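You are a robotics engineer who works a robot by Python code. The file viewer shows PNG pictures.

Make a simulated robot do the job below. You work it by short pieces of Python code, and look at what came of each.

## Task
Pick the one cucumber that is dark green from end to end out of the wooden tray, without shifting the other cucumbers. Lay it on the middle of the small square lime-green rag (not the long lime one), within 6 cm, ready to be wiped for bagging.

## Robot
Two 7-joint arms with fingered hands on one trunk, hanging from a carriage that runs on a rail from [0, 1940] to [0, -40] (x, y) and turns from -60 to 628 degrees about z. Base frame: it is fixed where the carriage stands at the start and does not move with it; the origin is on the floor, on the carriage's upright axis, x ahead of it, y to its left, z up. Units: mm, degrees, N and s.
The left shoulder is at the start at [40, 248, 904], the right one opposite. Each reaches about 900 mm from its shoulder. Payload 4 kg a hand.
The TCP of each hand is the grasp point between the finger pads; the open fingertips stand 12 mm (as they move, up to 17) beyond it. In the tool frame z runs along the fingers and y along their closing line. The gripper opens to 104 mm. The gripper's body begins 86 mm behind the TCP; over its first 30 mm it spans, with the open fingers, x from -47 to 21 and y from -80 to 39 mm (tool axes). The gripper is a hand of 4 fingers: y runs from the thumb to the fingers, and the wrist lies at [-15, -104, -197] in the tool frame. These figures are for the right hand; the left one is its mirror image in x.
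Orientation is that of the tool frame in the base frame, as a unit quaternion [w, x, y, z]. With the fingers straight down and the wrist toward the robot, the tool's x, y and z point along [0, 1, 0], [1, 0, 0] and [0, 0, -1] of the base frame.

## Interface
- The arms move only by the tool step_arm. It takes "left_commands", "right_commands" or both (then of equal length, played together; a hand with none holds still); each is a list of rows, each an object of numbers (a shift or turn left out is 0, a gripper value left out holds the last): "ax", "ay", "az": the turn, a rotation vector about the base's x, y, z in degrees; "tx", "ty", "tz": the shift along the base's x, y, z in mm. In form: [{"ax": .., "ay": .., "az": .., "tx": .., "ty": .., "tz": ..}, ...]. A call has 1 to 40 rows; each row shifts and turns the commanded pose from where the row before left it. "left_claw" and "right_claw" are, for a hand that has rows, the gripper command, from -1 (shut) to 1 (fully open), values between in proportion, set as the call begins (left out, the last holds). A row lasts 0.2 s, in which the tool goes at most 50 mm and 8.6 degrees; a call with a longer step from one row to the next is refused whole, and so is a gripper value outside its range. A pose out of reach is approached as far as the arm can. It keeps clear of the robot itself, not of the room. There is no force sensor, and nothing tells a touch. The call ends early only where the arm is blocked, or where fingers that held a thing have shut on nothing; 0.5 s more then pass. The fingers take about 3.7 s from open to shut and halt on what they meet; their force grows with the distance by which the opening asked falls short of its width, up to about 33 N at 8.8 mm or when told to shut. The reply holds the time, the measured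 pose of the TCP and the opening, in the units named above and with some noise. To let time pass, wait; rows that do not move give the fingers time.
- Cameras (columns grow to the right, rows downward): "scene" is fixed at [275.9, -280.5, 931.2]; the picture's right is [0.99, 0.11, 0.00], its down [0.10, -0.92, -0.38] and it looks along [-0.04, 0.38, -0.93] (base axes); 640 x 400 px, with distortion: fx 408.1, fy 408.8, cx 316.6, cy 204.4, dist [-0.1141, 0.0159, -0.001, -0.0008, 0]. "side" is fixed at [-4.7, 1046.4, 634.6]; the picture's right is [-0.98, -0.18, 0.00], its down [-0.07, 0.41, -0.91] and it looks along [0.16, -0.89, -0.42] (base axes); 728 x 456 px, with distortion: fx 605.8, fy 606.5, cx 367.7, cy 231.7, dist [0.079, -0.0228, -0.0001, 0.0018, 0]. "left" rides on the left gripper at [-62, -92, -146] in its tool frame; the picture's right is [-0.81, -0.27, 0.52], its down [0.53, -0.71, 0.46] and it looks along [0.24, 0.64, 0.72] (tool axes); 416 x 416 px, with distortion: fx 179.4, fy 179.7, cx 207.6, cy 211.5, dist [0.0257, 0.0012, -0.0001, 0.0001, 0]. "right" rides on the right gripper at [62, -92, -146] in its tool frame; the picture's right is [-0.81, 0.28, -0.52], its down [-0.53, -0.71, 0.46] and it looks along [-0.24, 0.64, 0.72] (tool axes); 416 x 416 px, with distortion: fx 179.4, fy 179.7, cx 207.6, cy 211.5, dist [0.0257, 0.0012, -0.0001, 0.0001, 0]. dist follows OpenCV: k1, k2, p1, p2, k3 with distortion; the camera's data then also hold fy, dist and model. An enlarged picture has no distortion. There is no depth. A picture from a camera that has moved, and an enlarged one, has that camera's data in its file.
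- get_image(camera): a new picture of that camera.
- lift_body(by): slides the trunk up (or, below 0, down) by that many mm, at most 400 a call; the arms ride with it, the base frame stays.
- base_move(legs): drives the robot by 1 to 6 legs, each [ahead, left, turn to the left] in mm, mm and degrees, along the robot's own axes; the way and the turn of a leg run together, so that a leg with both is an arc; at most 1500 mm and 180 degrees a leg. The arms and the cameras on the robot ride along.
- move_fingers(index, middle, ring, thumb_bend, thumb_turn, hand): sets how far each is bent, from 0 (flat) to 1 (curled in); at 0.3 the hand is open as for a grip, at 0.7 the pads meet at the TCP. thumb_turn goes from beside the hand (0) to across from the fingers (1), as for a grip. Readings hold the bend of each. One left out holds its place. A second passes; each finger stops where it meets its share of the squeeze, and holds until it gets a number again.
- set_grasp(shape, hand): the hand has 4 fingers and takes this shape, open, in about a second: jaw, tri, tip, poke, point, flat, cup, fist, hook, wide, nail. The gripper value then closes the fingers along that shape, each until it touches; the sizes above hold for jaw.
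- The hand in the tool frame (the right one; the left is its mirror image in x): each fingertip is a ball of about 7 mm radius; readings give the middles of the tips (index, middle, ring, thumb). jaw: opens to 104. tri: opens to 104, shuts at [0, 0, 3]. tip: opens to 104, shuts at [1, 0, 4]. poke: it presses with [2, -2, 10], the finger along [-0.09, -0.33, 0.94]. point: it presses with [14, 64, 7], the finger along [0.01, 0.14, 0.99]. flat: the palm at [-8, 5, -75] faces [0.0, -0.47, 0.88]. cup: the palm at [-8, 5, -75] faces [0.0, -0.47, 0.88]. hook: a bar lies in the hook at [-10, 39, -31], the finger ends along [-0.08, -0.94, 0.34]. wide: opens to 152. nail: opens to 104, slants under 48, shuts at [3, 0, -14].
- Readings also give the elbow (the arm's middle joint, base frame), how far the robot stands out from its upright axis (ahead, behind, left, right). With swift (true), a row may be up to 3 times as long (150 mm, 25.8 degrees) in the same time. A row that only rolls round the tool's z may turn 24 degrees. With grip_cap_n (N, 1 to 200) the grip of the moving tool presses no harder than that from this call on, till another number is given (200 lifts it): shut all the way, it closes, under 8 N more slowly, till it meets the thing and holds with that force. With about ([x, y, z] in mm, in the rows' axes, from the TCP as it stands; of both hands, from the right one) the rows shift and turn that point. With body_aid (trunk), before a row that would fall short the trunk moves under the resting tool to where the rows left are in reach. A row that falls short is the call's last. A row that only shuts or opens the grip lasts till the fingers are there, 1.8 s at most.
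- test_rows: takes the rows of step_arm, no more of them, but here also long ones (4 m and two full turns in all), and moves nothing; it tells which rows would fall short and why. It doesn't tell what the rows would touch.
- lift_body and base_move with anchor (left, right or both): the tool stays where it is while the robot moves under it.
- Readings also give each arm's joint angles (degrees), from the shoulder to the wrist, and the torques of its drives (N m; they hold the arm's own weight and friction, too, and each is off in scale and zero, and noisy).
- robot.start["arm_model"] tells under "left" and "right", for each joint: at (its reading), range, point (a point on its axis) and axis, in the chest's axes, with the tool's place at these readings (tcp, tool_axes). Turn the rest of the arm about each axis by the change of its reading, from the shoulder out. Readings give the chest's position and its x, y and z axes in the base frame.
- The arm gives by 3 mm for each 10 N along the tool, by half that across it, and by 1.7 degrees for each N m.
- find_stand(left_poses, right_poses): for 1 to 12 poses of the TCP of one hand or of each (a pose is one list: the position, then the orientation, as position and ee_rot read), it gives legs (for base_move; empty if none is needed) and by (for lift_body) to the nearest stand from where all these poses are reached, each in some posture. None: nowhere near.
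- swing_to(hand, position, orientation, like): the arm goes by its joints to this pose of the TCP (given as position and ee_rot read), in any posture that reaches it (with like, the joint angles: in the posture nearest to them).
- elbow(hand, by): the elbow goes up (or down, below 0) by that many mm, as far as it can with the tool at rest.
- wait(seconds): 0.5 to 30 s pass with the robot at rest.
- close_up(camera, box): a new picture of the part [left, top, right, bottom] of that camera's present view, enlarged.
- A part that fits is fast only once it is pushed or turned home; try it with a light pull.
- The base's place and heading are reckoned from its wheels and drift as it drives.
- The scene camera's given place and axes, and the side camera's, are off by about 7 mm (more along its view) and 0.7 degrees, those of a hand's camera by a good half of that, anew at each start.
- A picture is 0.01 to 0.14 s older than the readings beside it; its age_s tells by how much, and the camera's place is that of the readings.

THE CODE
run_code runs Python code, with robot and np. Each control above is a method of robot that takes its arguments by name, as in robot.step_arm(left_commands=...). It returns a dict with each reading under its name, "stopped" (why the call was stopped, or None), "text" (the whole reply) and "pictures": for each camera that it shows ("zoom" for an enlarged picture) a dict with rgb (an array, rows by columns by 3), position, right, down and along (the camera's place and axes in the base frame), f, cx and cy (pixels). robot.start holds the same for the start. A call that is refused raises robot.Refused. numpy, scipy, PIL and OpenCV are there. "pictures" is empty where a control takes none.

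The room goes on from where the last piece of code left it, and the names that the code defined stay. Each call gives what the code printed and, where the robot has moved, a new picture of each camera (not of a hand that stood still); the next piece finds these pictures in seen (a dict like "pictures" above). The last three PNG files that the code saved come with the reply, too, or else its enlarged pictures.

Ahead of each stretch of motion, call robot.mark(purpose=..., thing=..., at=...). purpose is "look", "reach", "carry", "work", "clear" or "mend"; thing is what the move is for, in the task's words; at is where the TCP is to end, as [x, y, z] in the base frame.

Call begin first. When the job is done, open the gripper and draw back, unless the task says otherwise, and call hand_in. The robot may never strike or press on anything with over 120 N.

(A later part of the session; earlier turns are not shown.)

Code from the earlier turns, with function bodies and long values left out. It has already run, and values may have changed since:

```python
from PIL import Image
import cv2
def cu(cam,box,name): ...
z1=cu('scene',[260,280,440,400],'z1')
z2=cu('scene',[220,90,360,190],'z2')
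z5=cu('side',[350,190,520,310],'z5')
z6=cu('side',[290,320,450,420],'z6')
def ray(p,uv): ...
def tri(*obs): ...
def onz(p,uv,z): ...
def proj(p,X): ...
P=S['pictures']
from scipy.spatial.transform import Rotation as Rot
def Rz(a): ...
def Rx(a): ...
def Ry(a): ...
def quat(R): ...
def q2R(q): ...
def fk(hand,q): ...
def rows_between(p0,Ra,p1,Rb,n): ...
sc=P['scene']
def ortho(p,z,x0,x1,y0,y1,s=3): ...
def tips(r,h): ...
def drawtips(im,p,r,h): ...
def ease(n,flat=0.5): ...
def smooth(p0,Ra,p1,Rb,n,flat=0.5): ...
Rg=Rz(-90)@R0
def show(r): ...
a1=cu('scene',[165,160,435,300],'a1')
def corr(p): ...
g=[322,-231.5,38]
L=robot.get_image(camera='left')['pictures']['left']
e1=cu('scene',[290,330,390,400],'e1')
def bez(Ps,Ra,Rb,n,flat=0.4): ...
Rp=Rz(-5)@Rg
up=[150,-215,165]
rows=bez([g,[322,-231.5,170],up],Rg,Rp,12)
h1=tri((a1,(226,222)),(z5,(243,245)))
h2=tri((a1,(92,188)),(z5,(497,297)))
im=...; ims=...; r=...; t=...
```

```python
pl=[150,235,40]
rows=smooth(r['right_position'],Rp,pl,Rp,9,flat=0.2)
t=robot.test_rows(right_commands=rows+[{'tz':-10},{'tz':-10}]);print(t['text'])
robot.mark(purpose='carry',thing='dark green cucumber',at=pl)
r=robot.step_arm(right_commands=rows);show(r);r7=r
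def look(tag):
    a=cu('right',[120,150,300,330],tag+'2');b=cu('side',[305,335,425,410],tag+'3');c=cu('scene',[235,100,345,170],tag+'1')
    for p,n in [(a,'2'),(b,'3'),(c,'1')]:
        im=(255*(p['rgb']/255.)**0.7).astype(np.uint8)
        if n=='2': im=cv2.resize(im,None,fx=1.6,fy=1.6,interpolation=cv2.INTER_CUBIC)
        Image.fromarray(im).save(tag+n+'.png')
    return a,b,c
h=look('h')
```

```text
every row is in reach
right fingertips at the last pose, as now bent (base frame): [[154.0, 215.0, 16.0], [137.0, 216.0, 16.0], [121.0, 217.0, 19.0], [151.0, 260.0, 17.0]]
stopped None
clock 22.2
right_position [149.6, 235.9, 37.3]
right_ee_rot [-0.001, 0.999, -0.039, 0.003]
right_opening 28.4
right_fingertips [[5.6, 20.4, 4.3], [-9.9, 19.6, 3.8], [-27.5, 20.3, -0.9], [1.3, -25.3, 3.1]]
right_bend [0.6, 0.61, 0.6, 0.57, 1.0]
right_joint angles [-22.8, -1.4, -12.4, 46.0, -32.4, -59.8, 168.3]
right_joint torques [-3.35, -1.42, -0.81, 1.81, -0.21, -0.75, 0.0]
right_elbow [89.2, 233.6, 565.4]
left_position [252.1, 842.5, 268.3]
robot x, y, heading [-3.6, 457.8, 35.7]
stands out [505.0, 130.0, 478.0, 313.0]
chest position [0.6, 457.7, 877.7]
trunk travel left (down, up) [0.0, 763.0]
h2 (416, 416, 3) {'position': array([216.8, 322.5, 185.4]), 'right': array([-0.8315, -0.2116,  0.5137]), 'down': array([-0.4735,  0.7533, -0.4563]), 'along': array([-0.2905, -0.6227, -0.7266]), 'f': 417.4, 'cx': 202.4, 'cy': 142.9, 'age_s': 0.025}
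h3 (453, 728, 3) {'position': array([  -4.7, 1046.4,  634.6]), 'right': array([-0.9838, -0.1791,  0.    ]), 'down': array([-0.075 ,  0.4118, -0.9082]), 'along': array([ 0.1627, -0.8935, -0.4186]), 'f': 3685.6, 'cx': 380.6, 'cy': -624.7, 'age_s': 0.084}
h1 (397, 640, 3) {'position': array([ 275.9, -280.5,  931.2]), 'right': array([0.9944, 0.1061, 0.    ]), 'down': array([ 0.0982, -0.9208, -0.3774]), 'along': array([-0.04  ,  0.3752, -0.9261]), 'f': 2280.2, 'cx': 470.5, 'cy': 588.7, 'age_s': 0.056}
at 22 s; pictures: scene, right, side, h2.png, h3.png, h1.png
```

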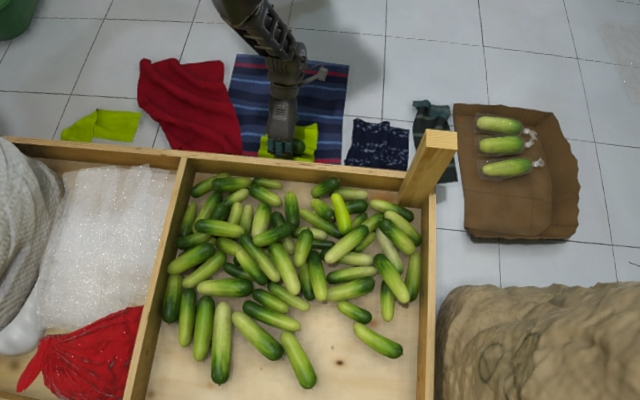

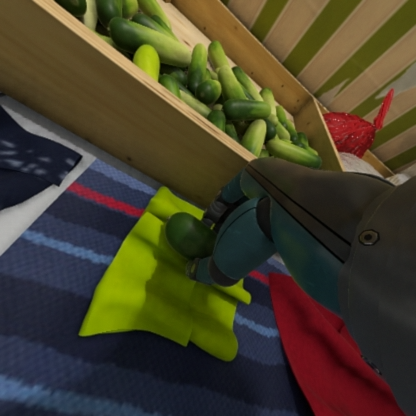

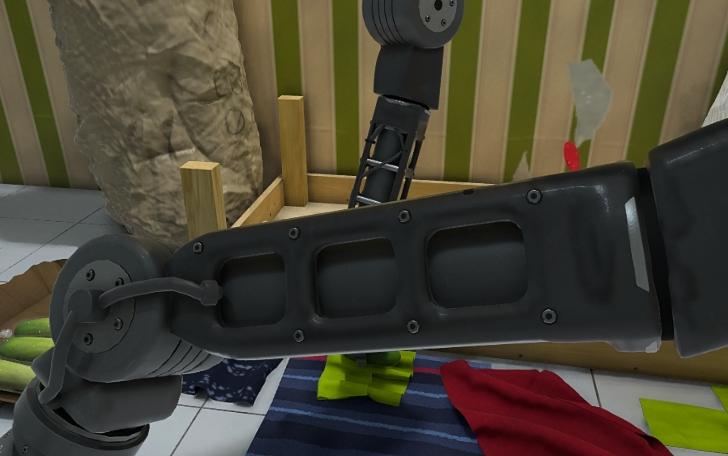

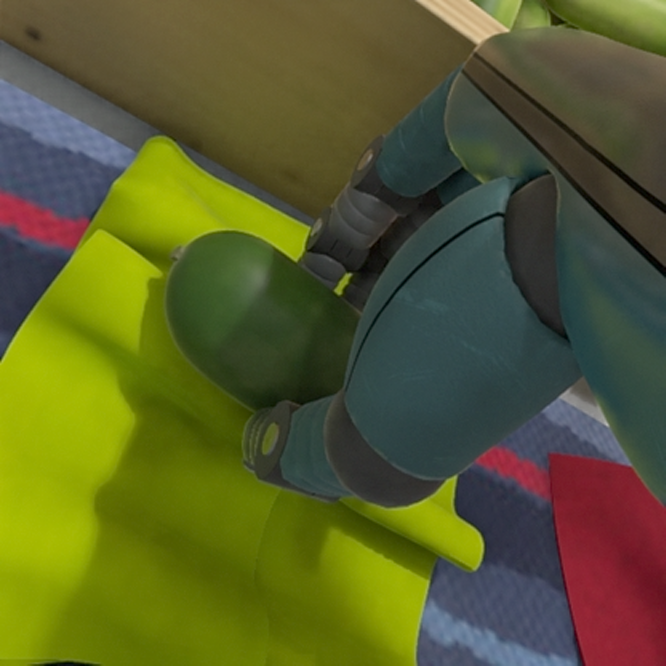

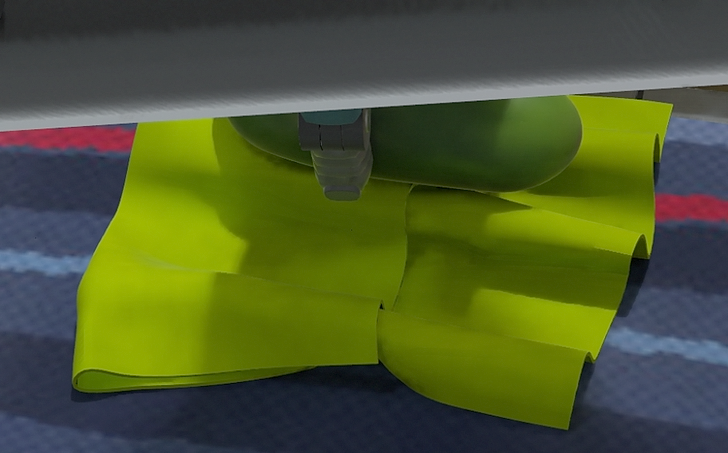

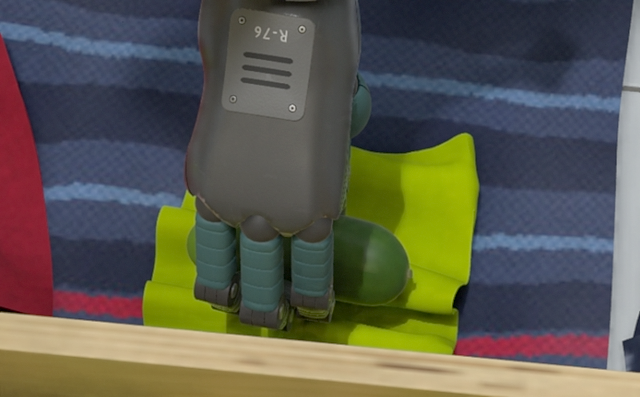

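```python
robot.mark(purpose='carry',thing='dark green cucumber',at=[150,236,24])
t0=np.array(r['right_joint torques'])
for i in range(4):
    r=robot.step_arm(right_commands=[{'tz':-4.0}])
    tq=np.array(r['right_joint torques'])
    print(r['right_position'],tq,r['right_opening'],r['right_joint angles'],r['stopped'])
    if r['stopped'] or np.linalg.norm((tq-t0)[4:6])>0.25: break
r8=r
h_=look('i')
```

```text
[150.4, 235.6, 36.1] [-3.6  -1.54 -0.75  1.86 -0.18 -0.79  0.  ] 28.0 [-22.0, -1.5, -12.4, 44.3, -32.5, -59.0, 168.7] None
[149.7, 235.9, 32.0] [-3.39 -1.37 -0.68  1.74 -0.17 -0.79  0.01] 28.1 [-20.7, -1.7, -12.4, 41.7, -32.8, -58.0, 169.6] None
[149.8, 233.5, 28.4] [-3.18 -1.19 -0.76  1.65 -0.22 -0.79  0.02] 28.1 [-19.6, -1.8, -12.4, 39.7, -33.0, -57.2, 170.1] None
[150.2, 235.9, 23.8] [-2.81 -1.27 -0.65  1.37 -0.14 -0.7   0.01] 28.1 [-18.0, -2.2, -12.6, 36.7, -33.4, -56.1, 171.1] None
i2 (416, 416, 3) {'position': array([218.7, 321.3, 171.3]), 'right': array([-0.8325, -0.2119,  0.5118]), 'down': array([-0.4726,  0.7536, -0.4568]), 'along': array([-0.2889, -0.6222, -0.7277]), 'f': 417.4, 'cx': 202.4, 'cy': 142.9, 'age_s': 0.031}
i3 (453, 728, 3) {'position': array([  -4.7, 1046.4,  634.6]), 'right': array([-0.9838, -0.1791,  0.    ]), 'down': array([-0.075 ,  0.4118, -0.9082]), 'along': array([ 0.1627, -0.8935, -0.4186]), 'f': 3685.6, 'cx': 380.6, 'cy': -624.7, 'age_s': 0.057}
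i1 (397, 640, 3) {'position': array([ 275.9, -280.5,  931.2]), 'right': array([0.9944, 0.1061, 0.    ]), 'down': array([ 0.0982, -0.9208, -0.3774]), 'along': array([-0.04  ,  0.3752, -0.9261]), 'f': 2280.2, 'cx': 470.5, 'cy': 588.7, 'age_s': 0.096}
at 25 s; pictures: scene, right, side, i2.png, i3.png, i1.png
```

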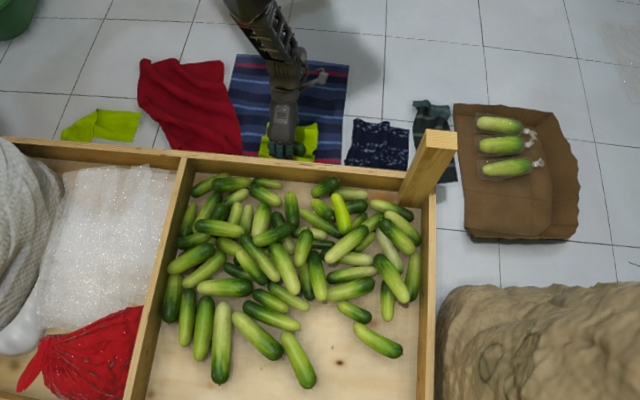

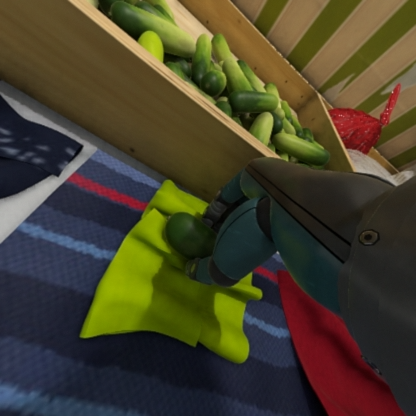

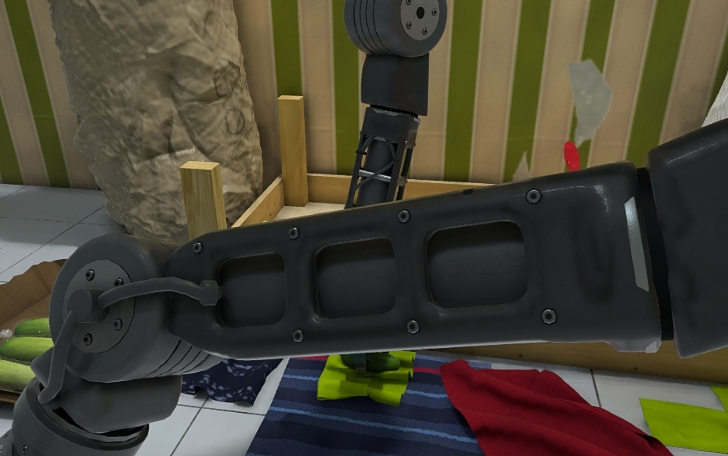

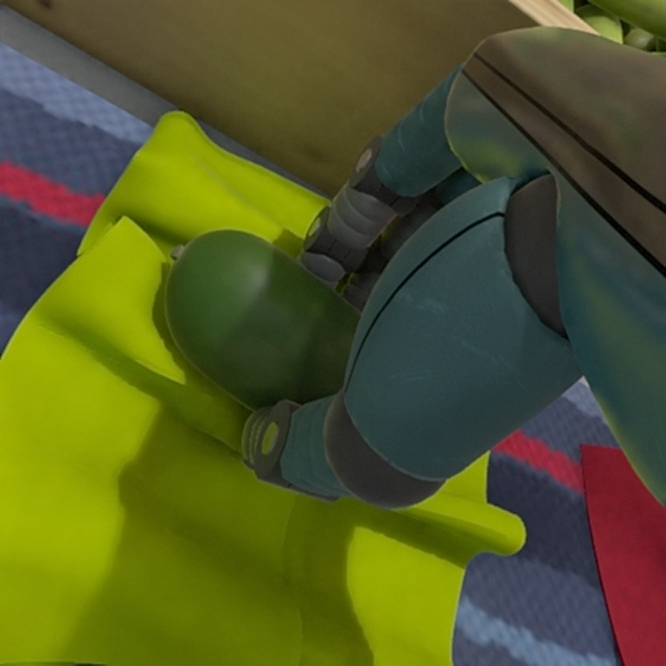

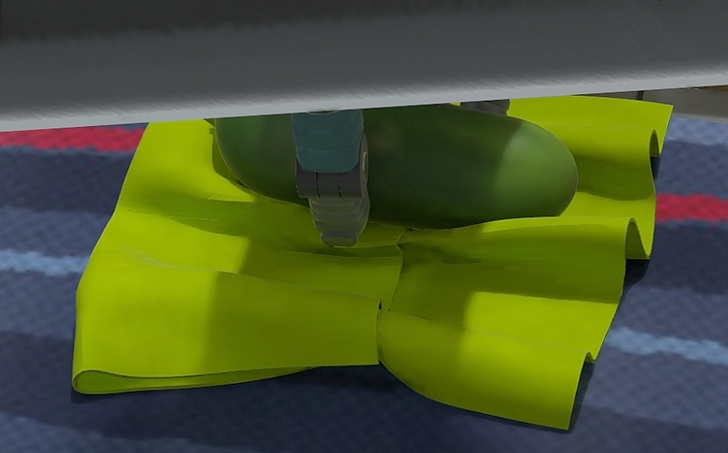

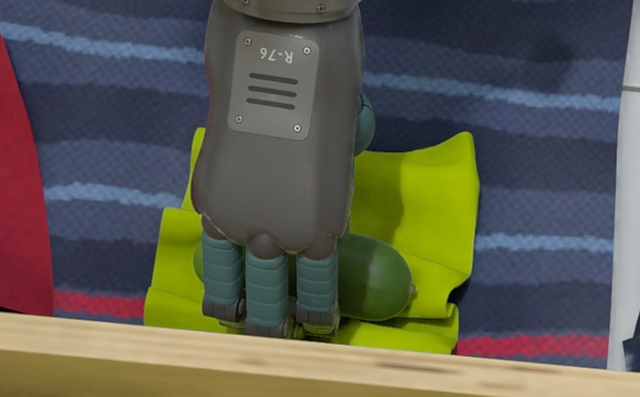

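```python
robot.mark(purpose='clear',thing='dark green cucumber',at=[190,250,200])
r=robot.step_arm(right_commands=[{'tz':0}],right_claw=0.08);print(r['right_opening'],r['right_fingertips'],r['stopped'])
if r['right_opening']>48:
    rows=bez([[150,235,24],[150,237,150],[190,250,200]],Rp,Rp,10)
    r=robot.step_arm(right_commands=rows);show(r)
j=look('j')
```

```text
56.2 [[6.4, 34.8, 4.2], [-10.8, 35.7, 3.9], [-28.0, 35.0, 0.4], [0.1, -35.8, 2.9]] None
stopped None
clock 28.8
right_position [188.8, 251.4, 198.9]
right_ee_rot [-0.001, 0.999, -0.039, 0.002]
right_opening 56.2
right_fingertips [[6.4, 34.8, 4.2], [-10.8, 35.7, 3.9], [-28.0, 35.0, 0.4], [0.1, -35.8, 2.9]]
right_bend [0.48, 0.48, 0.49, 0.49, 1.0]
right_joint angles [-45.1, 3.5, -11.9, 98.8, -27.6, -86.0, 152.6]
right_joint torques [-5.11, -0.02, -0.97, 5.35, -0.44, -0.64, 0.02]
right_elbow [14.2, 146.9, 628.4]
left_position [252.0, 842.6, 266.5]
robot x, y, heading [-3.6, 457.8, 35.7]
stands out [505.0, 245.0, 478.0, 331.0]
chest position [-0.5, 458.2, 877.4]
trunk travel left (down, up) [0.0, 763.0]
j2 (416, 416, 3) {'position': array([257. , 337.4, 345.6]), 'right': array([-0.831 , -0.211 ,  0.5148]), 'down': array([-0.4737,  0.7535, -0.4558]), 'along': array([-0.2917, -0.6226, -0.7261]), 'f': 417.4, 'cx': 202.4, 'cy': 142.9, 'age_s': 0.031}
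j3 (453, 728, 3) {'position': array([  -4.7, 1046.4,  634.6]), 'right': array([-0.9838, -0.1791,  0.    ]), 'down': array([-0.075 ,  0.4118, -0.9082]), 'along': array([ 0.1627, -0.8935, -0.4186]), 'f': 3685.6, 'cx': 380.6, 'cy': -624.7, 'age_s': 0.091}
j1 (397, 640, 3) {'position': array([ 275.9, -280.5,  931.2]), 'right': array([0.9944, 0.1061, 0.    ]), 'down': array([ 0.0982, -0.9208, -0.3774]), 'along': array([-0.04  ,  0.3752, -0.9261]), 'f': 2280.2, 'cx': 470.5, 'cy': 588.7, 'age_s': 0.063}
at 29 s; pictures: scene, right, side, j2.png, j3.png, j1.png
```

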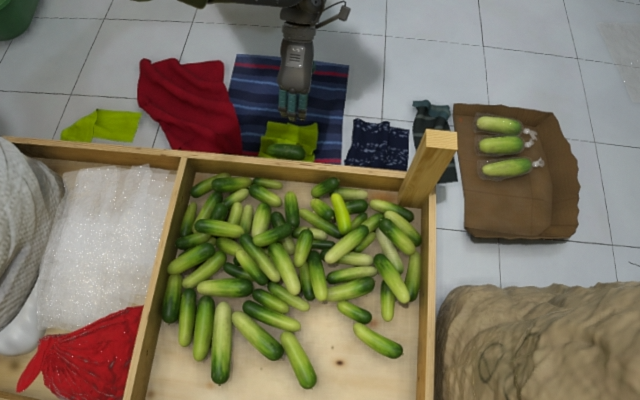

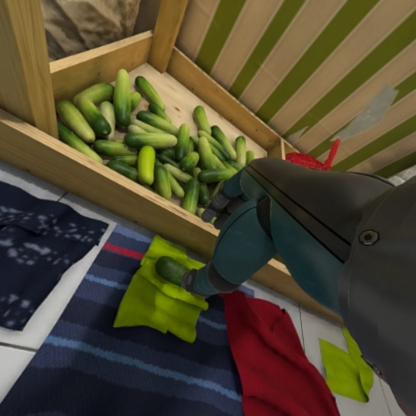

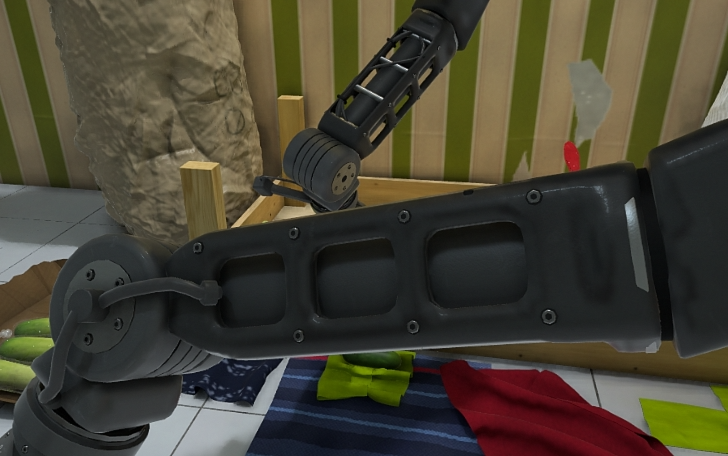

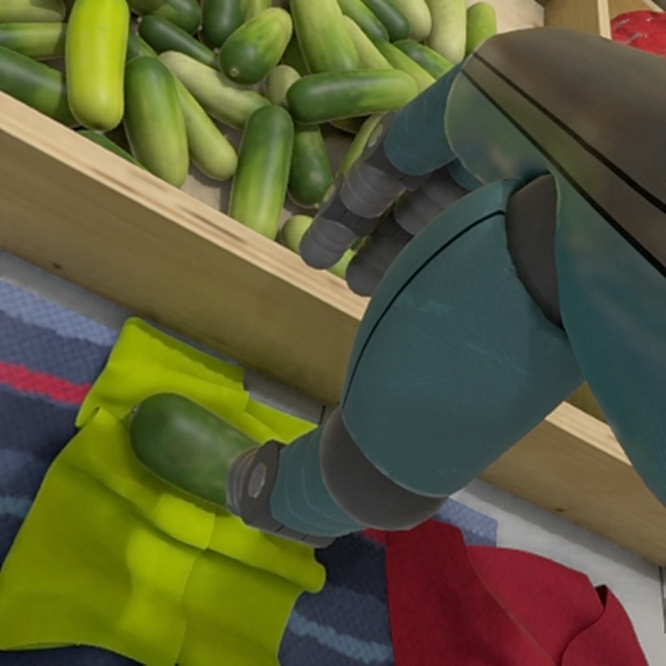

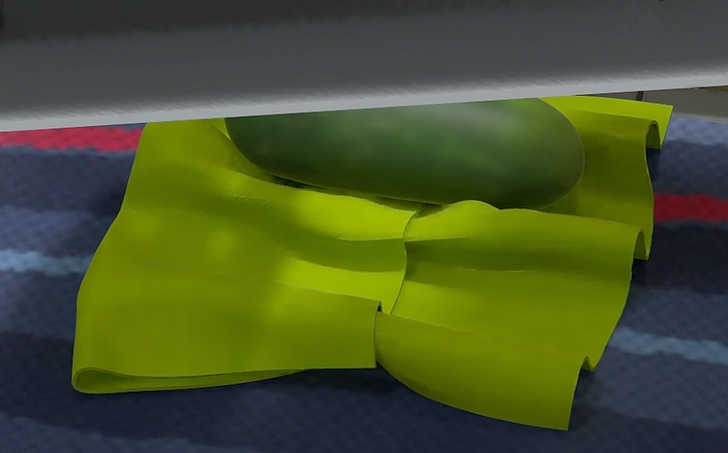

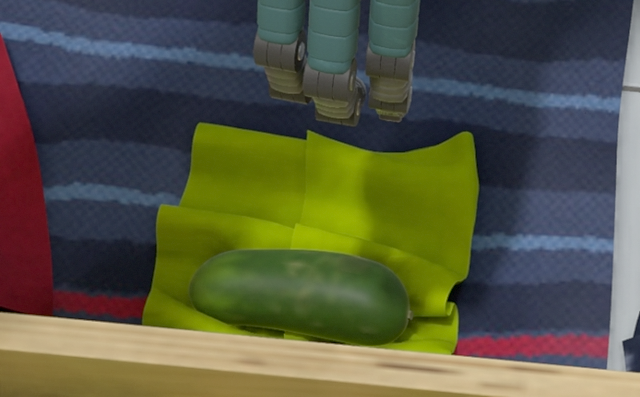

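```python
c=tri((j[2],(300,294)),(j[1],(402,145)));print('cucumber',c)
cor=np.array([onz(j[1],(570,429),4),onz(j[1],(75,388),4),onz(j[1],(672,104),4),onz(corr(j[0]),(133/1.6,319/1.6),10)]);print(cor,cor.mean(0))
print('offset',np.linalg.norm((c[0]-cor.mean(0))[:2]))
k1=cu('scene',[150,165,435,395],'k1')
k2=cu('scene',[165,160,435,300],'k2')
Image.fromarray(np.vstack([a1['rgb'],k2['rgb']])).save('k2.png')
k3=cu('scene',[235,100,345,170],'k3')
```

```text
cucumber (array([141.1, 225.9,  16.9]), [2.4, 2.4])
[[ 79.6 316.6   4. ]
 [206.4 323.9   4. ]
 [ 69.2 175.4   4. ]
 [212.3 171.   10. ]] [141.875 246.725   5.5  ]
offset 20.83941577875924
k1 (397, 640, 3) {'position': array([ 275.9, -280.5,  931.2]), 'right': array([0.9944, 0.1061, 0.    ]), 'down': array([ 0.0982, -0.9208, -0.3774]), 'along': array([-0.04  ,  0.3752, -0.9261]), 'f': 675.7, 'cx': 362.5, 'cy': 66.2, 'age_s': 0.063}
k2 (397, 640, 3) {'position': array([ 275.9, -280.5,  931.2]), 'right': array([0.9944, 0.1061, 0.    ]), 'down': array([ 0.0982, -0.9208, -0.3774]), 'along': array([-0.04  ,  0.3752, -0.9261]), 'f': 948.0, 'cx': 360.1, 'cy': 137.1, 'age_s': 0.063}
k3 (397, 640, 3) {'position': array([ 275.9, -280.5,  931.2]), 'right': array([0.9944, 0.1061, 0.    ]), 'down': array([ 0.0982, -0.9208, -0.3774]), 'along': array([-0.04  ,  0.3752, -0.9261]), 'f': 2280.2, 'cx': 470.5, 'cy': 588.7, 'age_s': 0.063}
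at 29 s; pictures: k1.png, k2.png, k3.png
```

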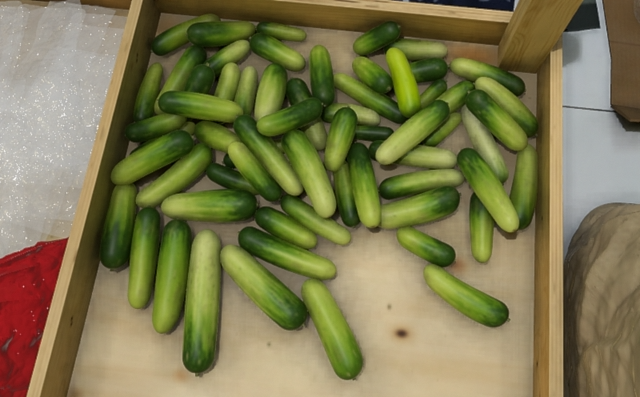

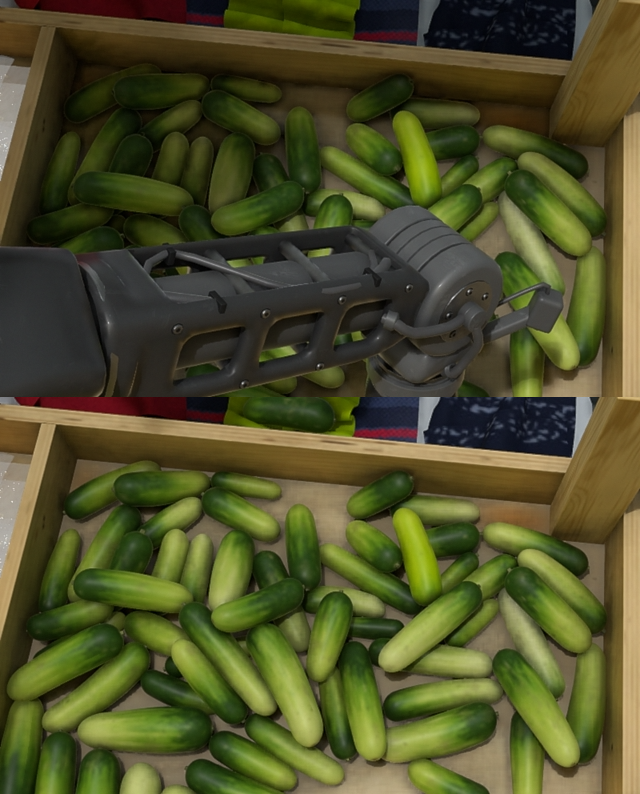

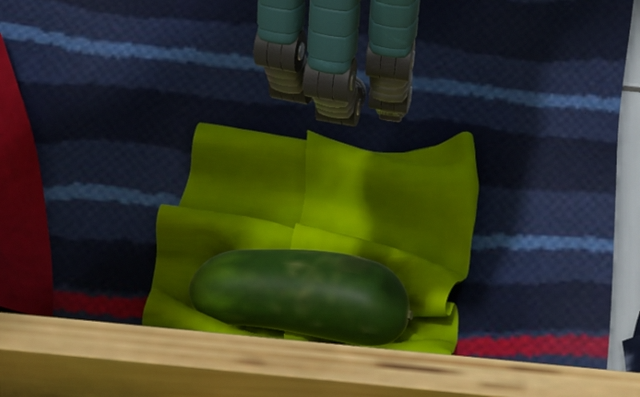

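Request:
hand_in()

```text
Handed in.
```

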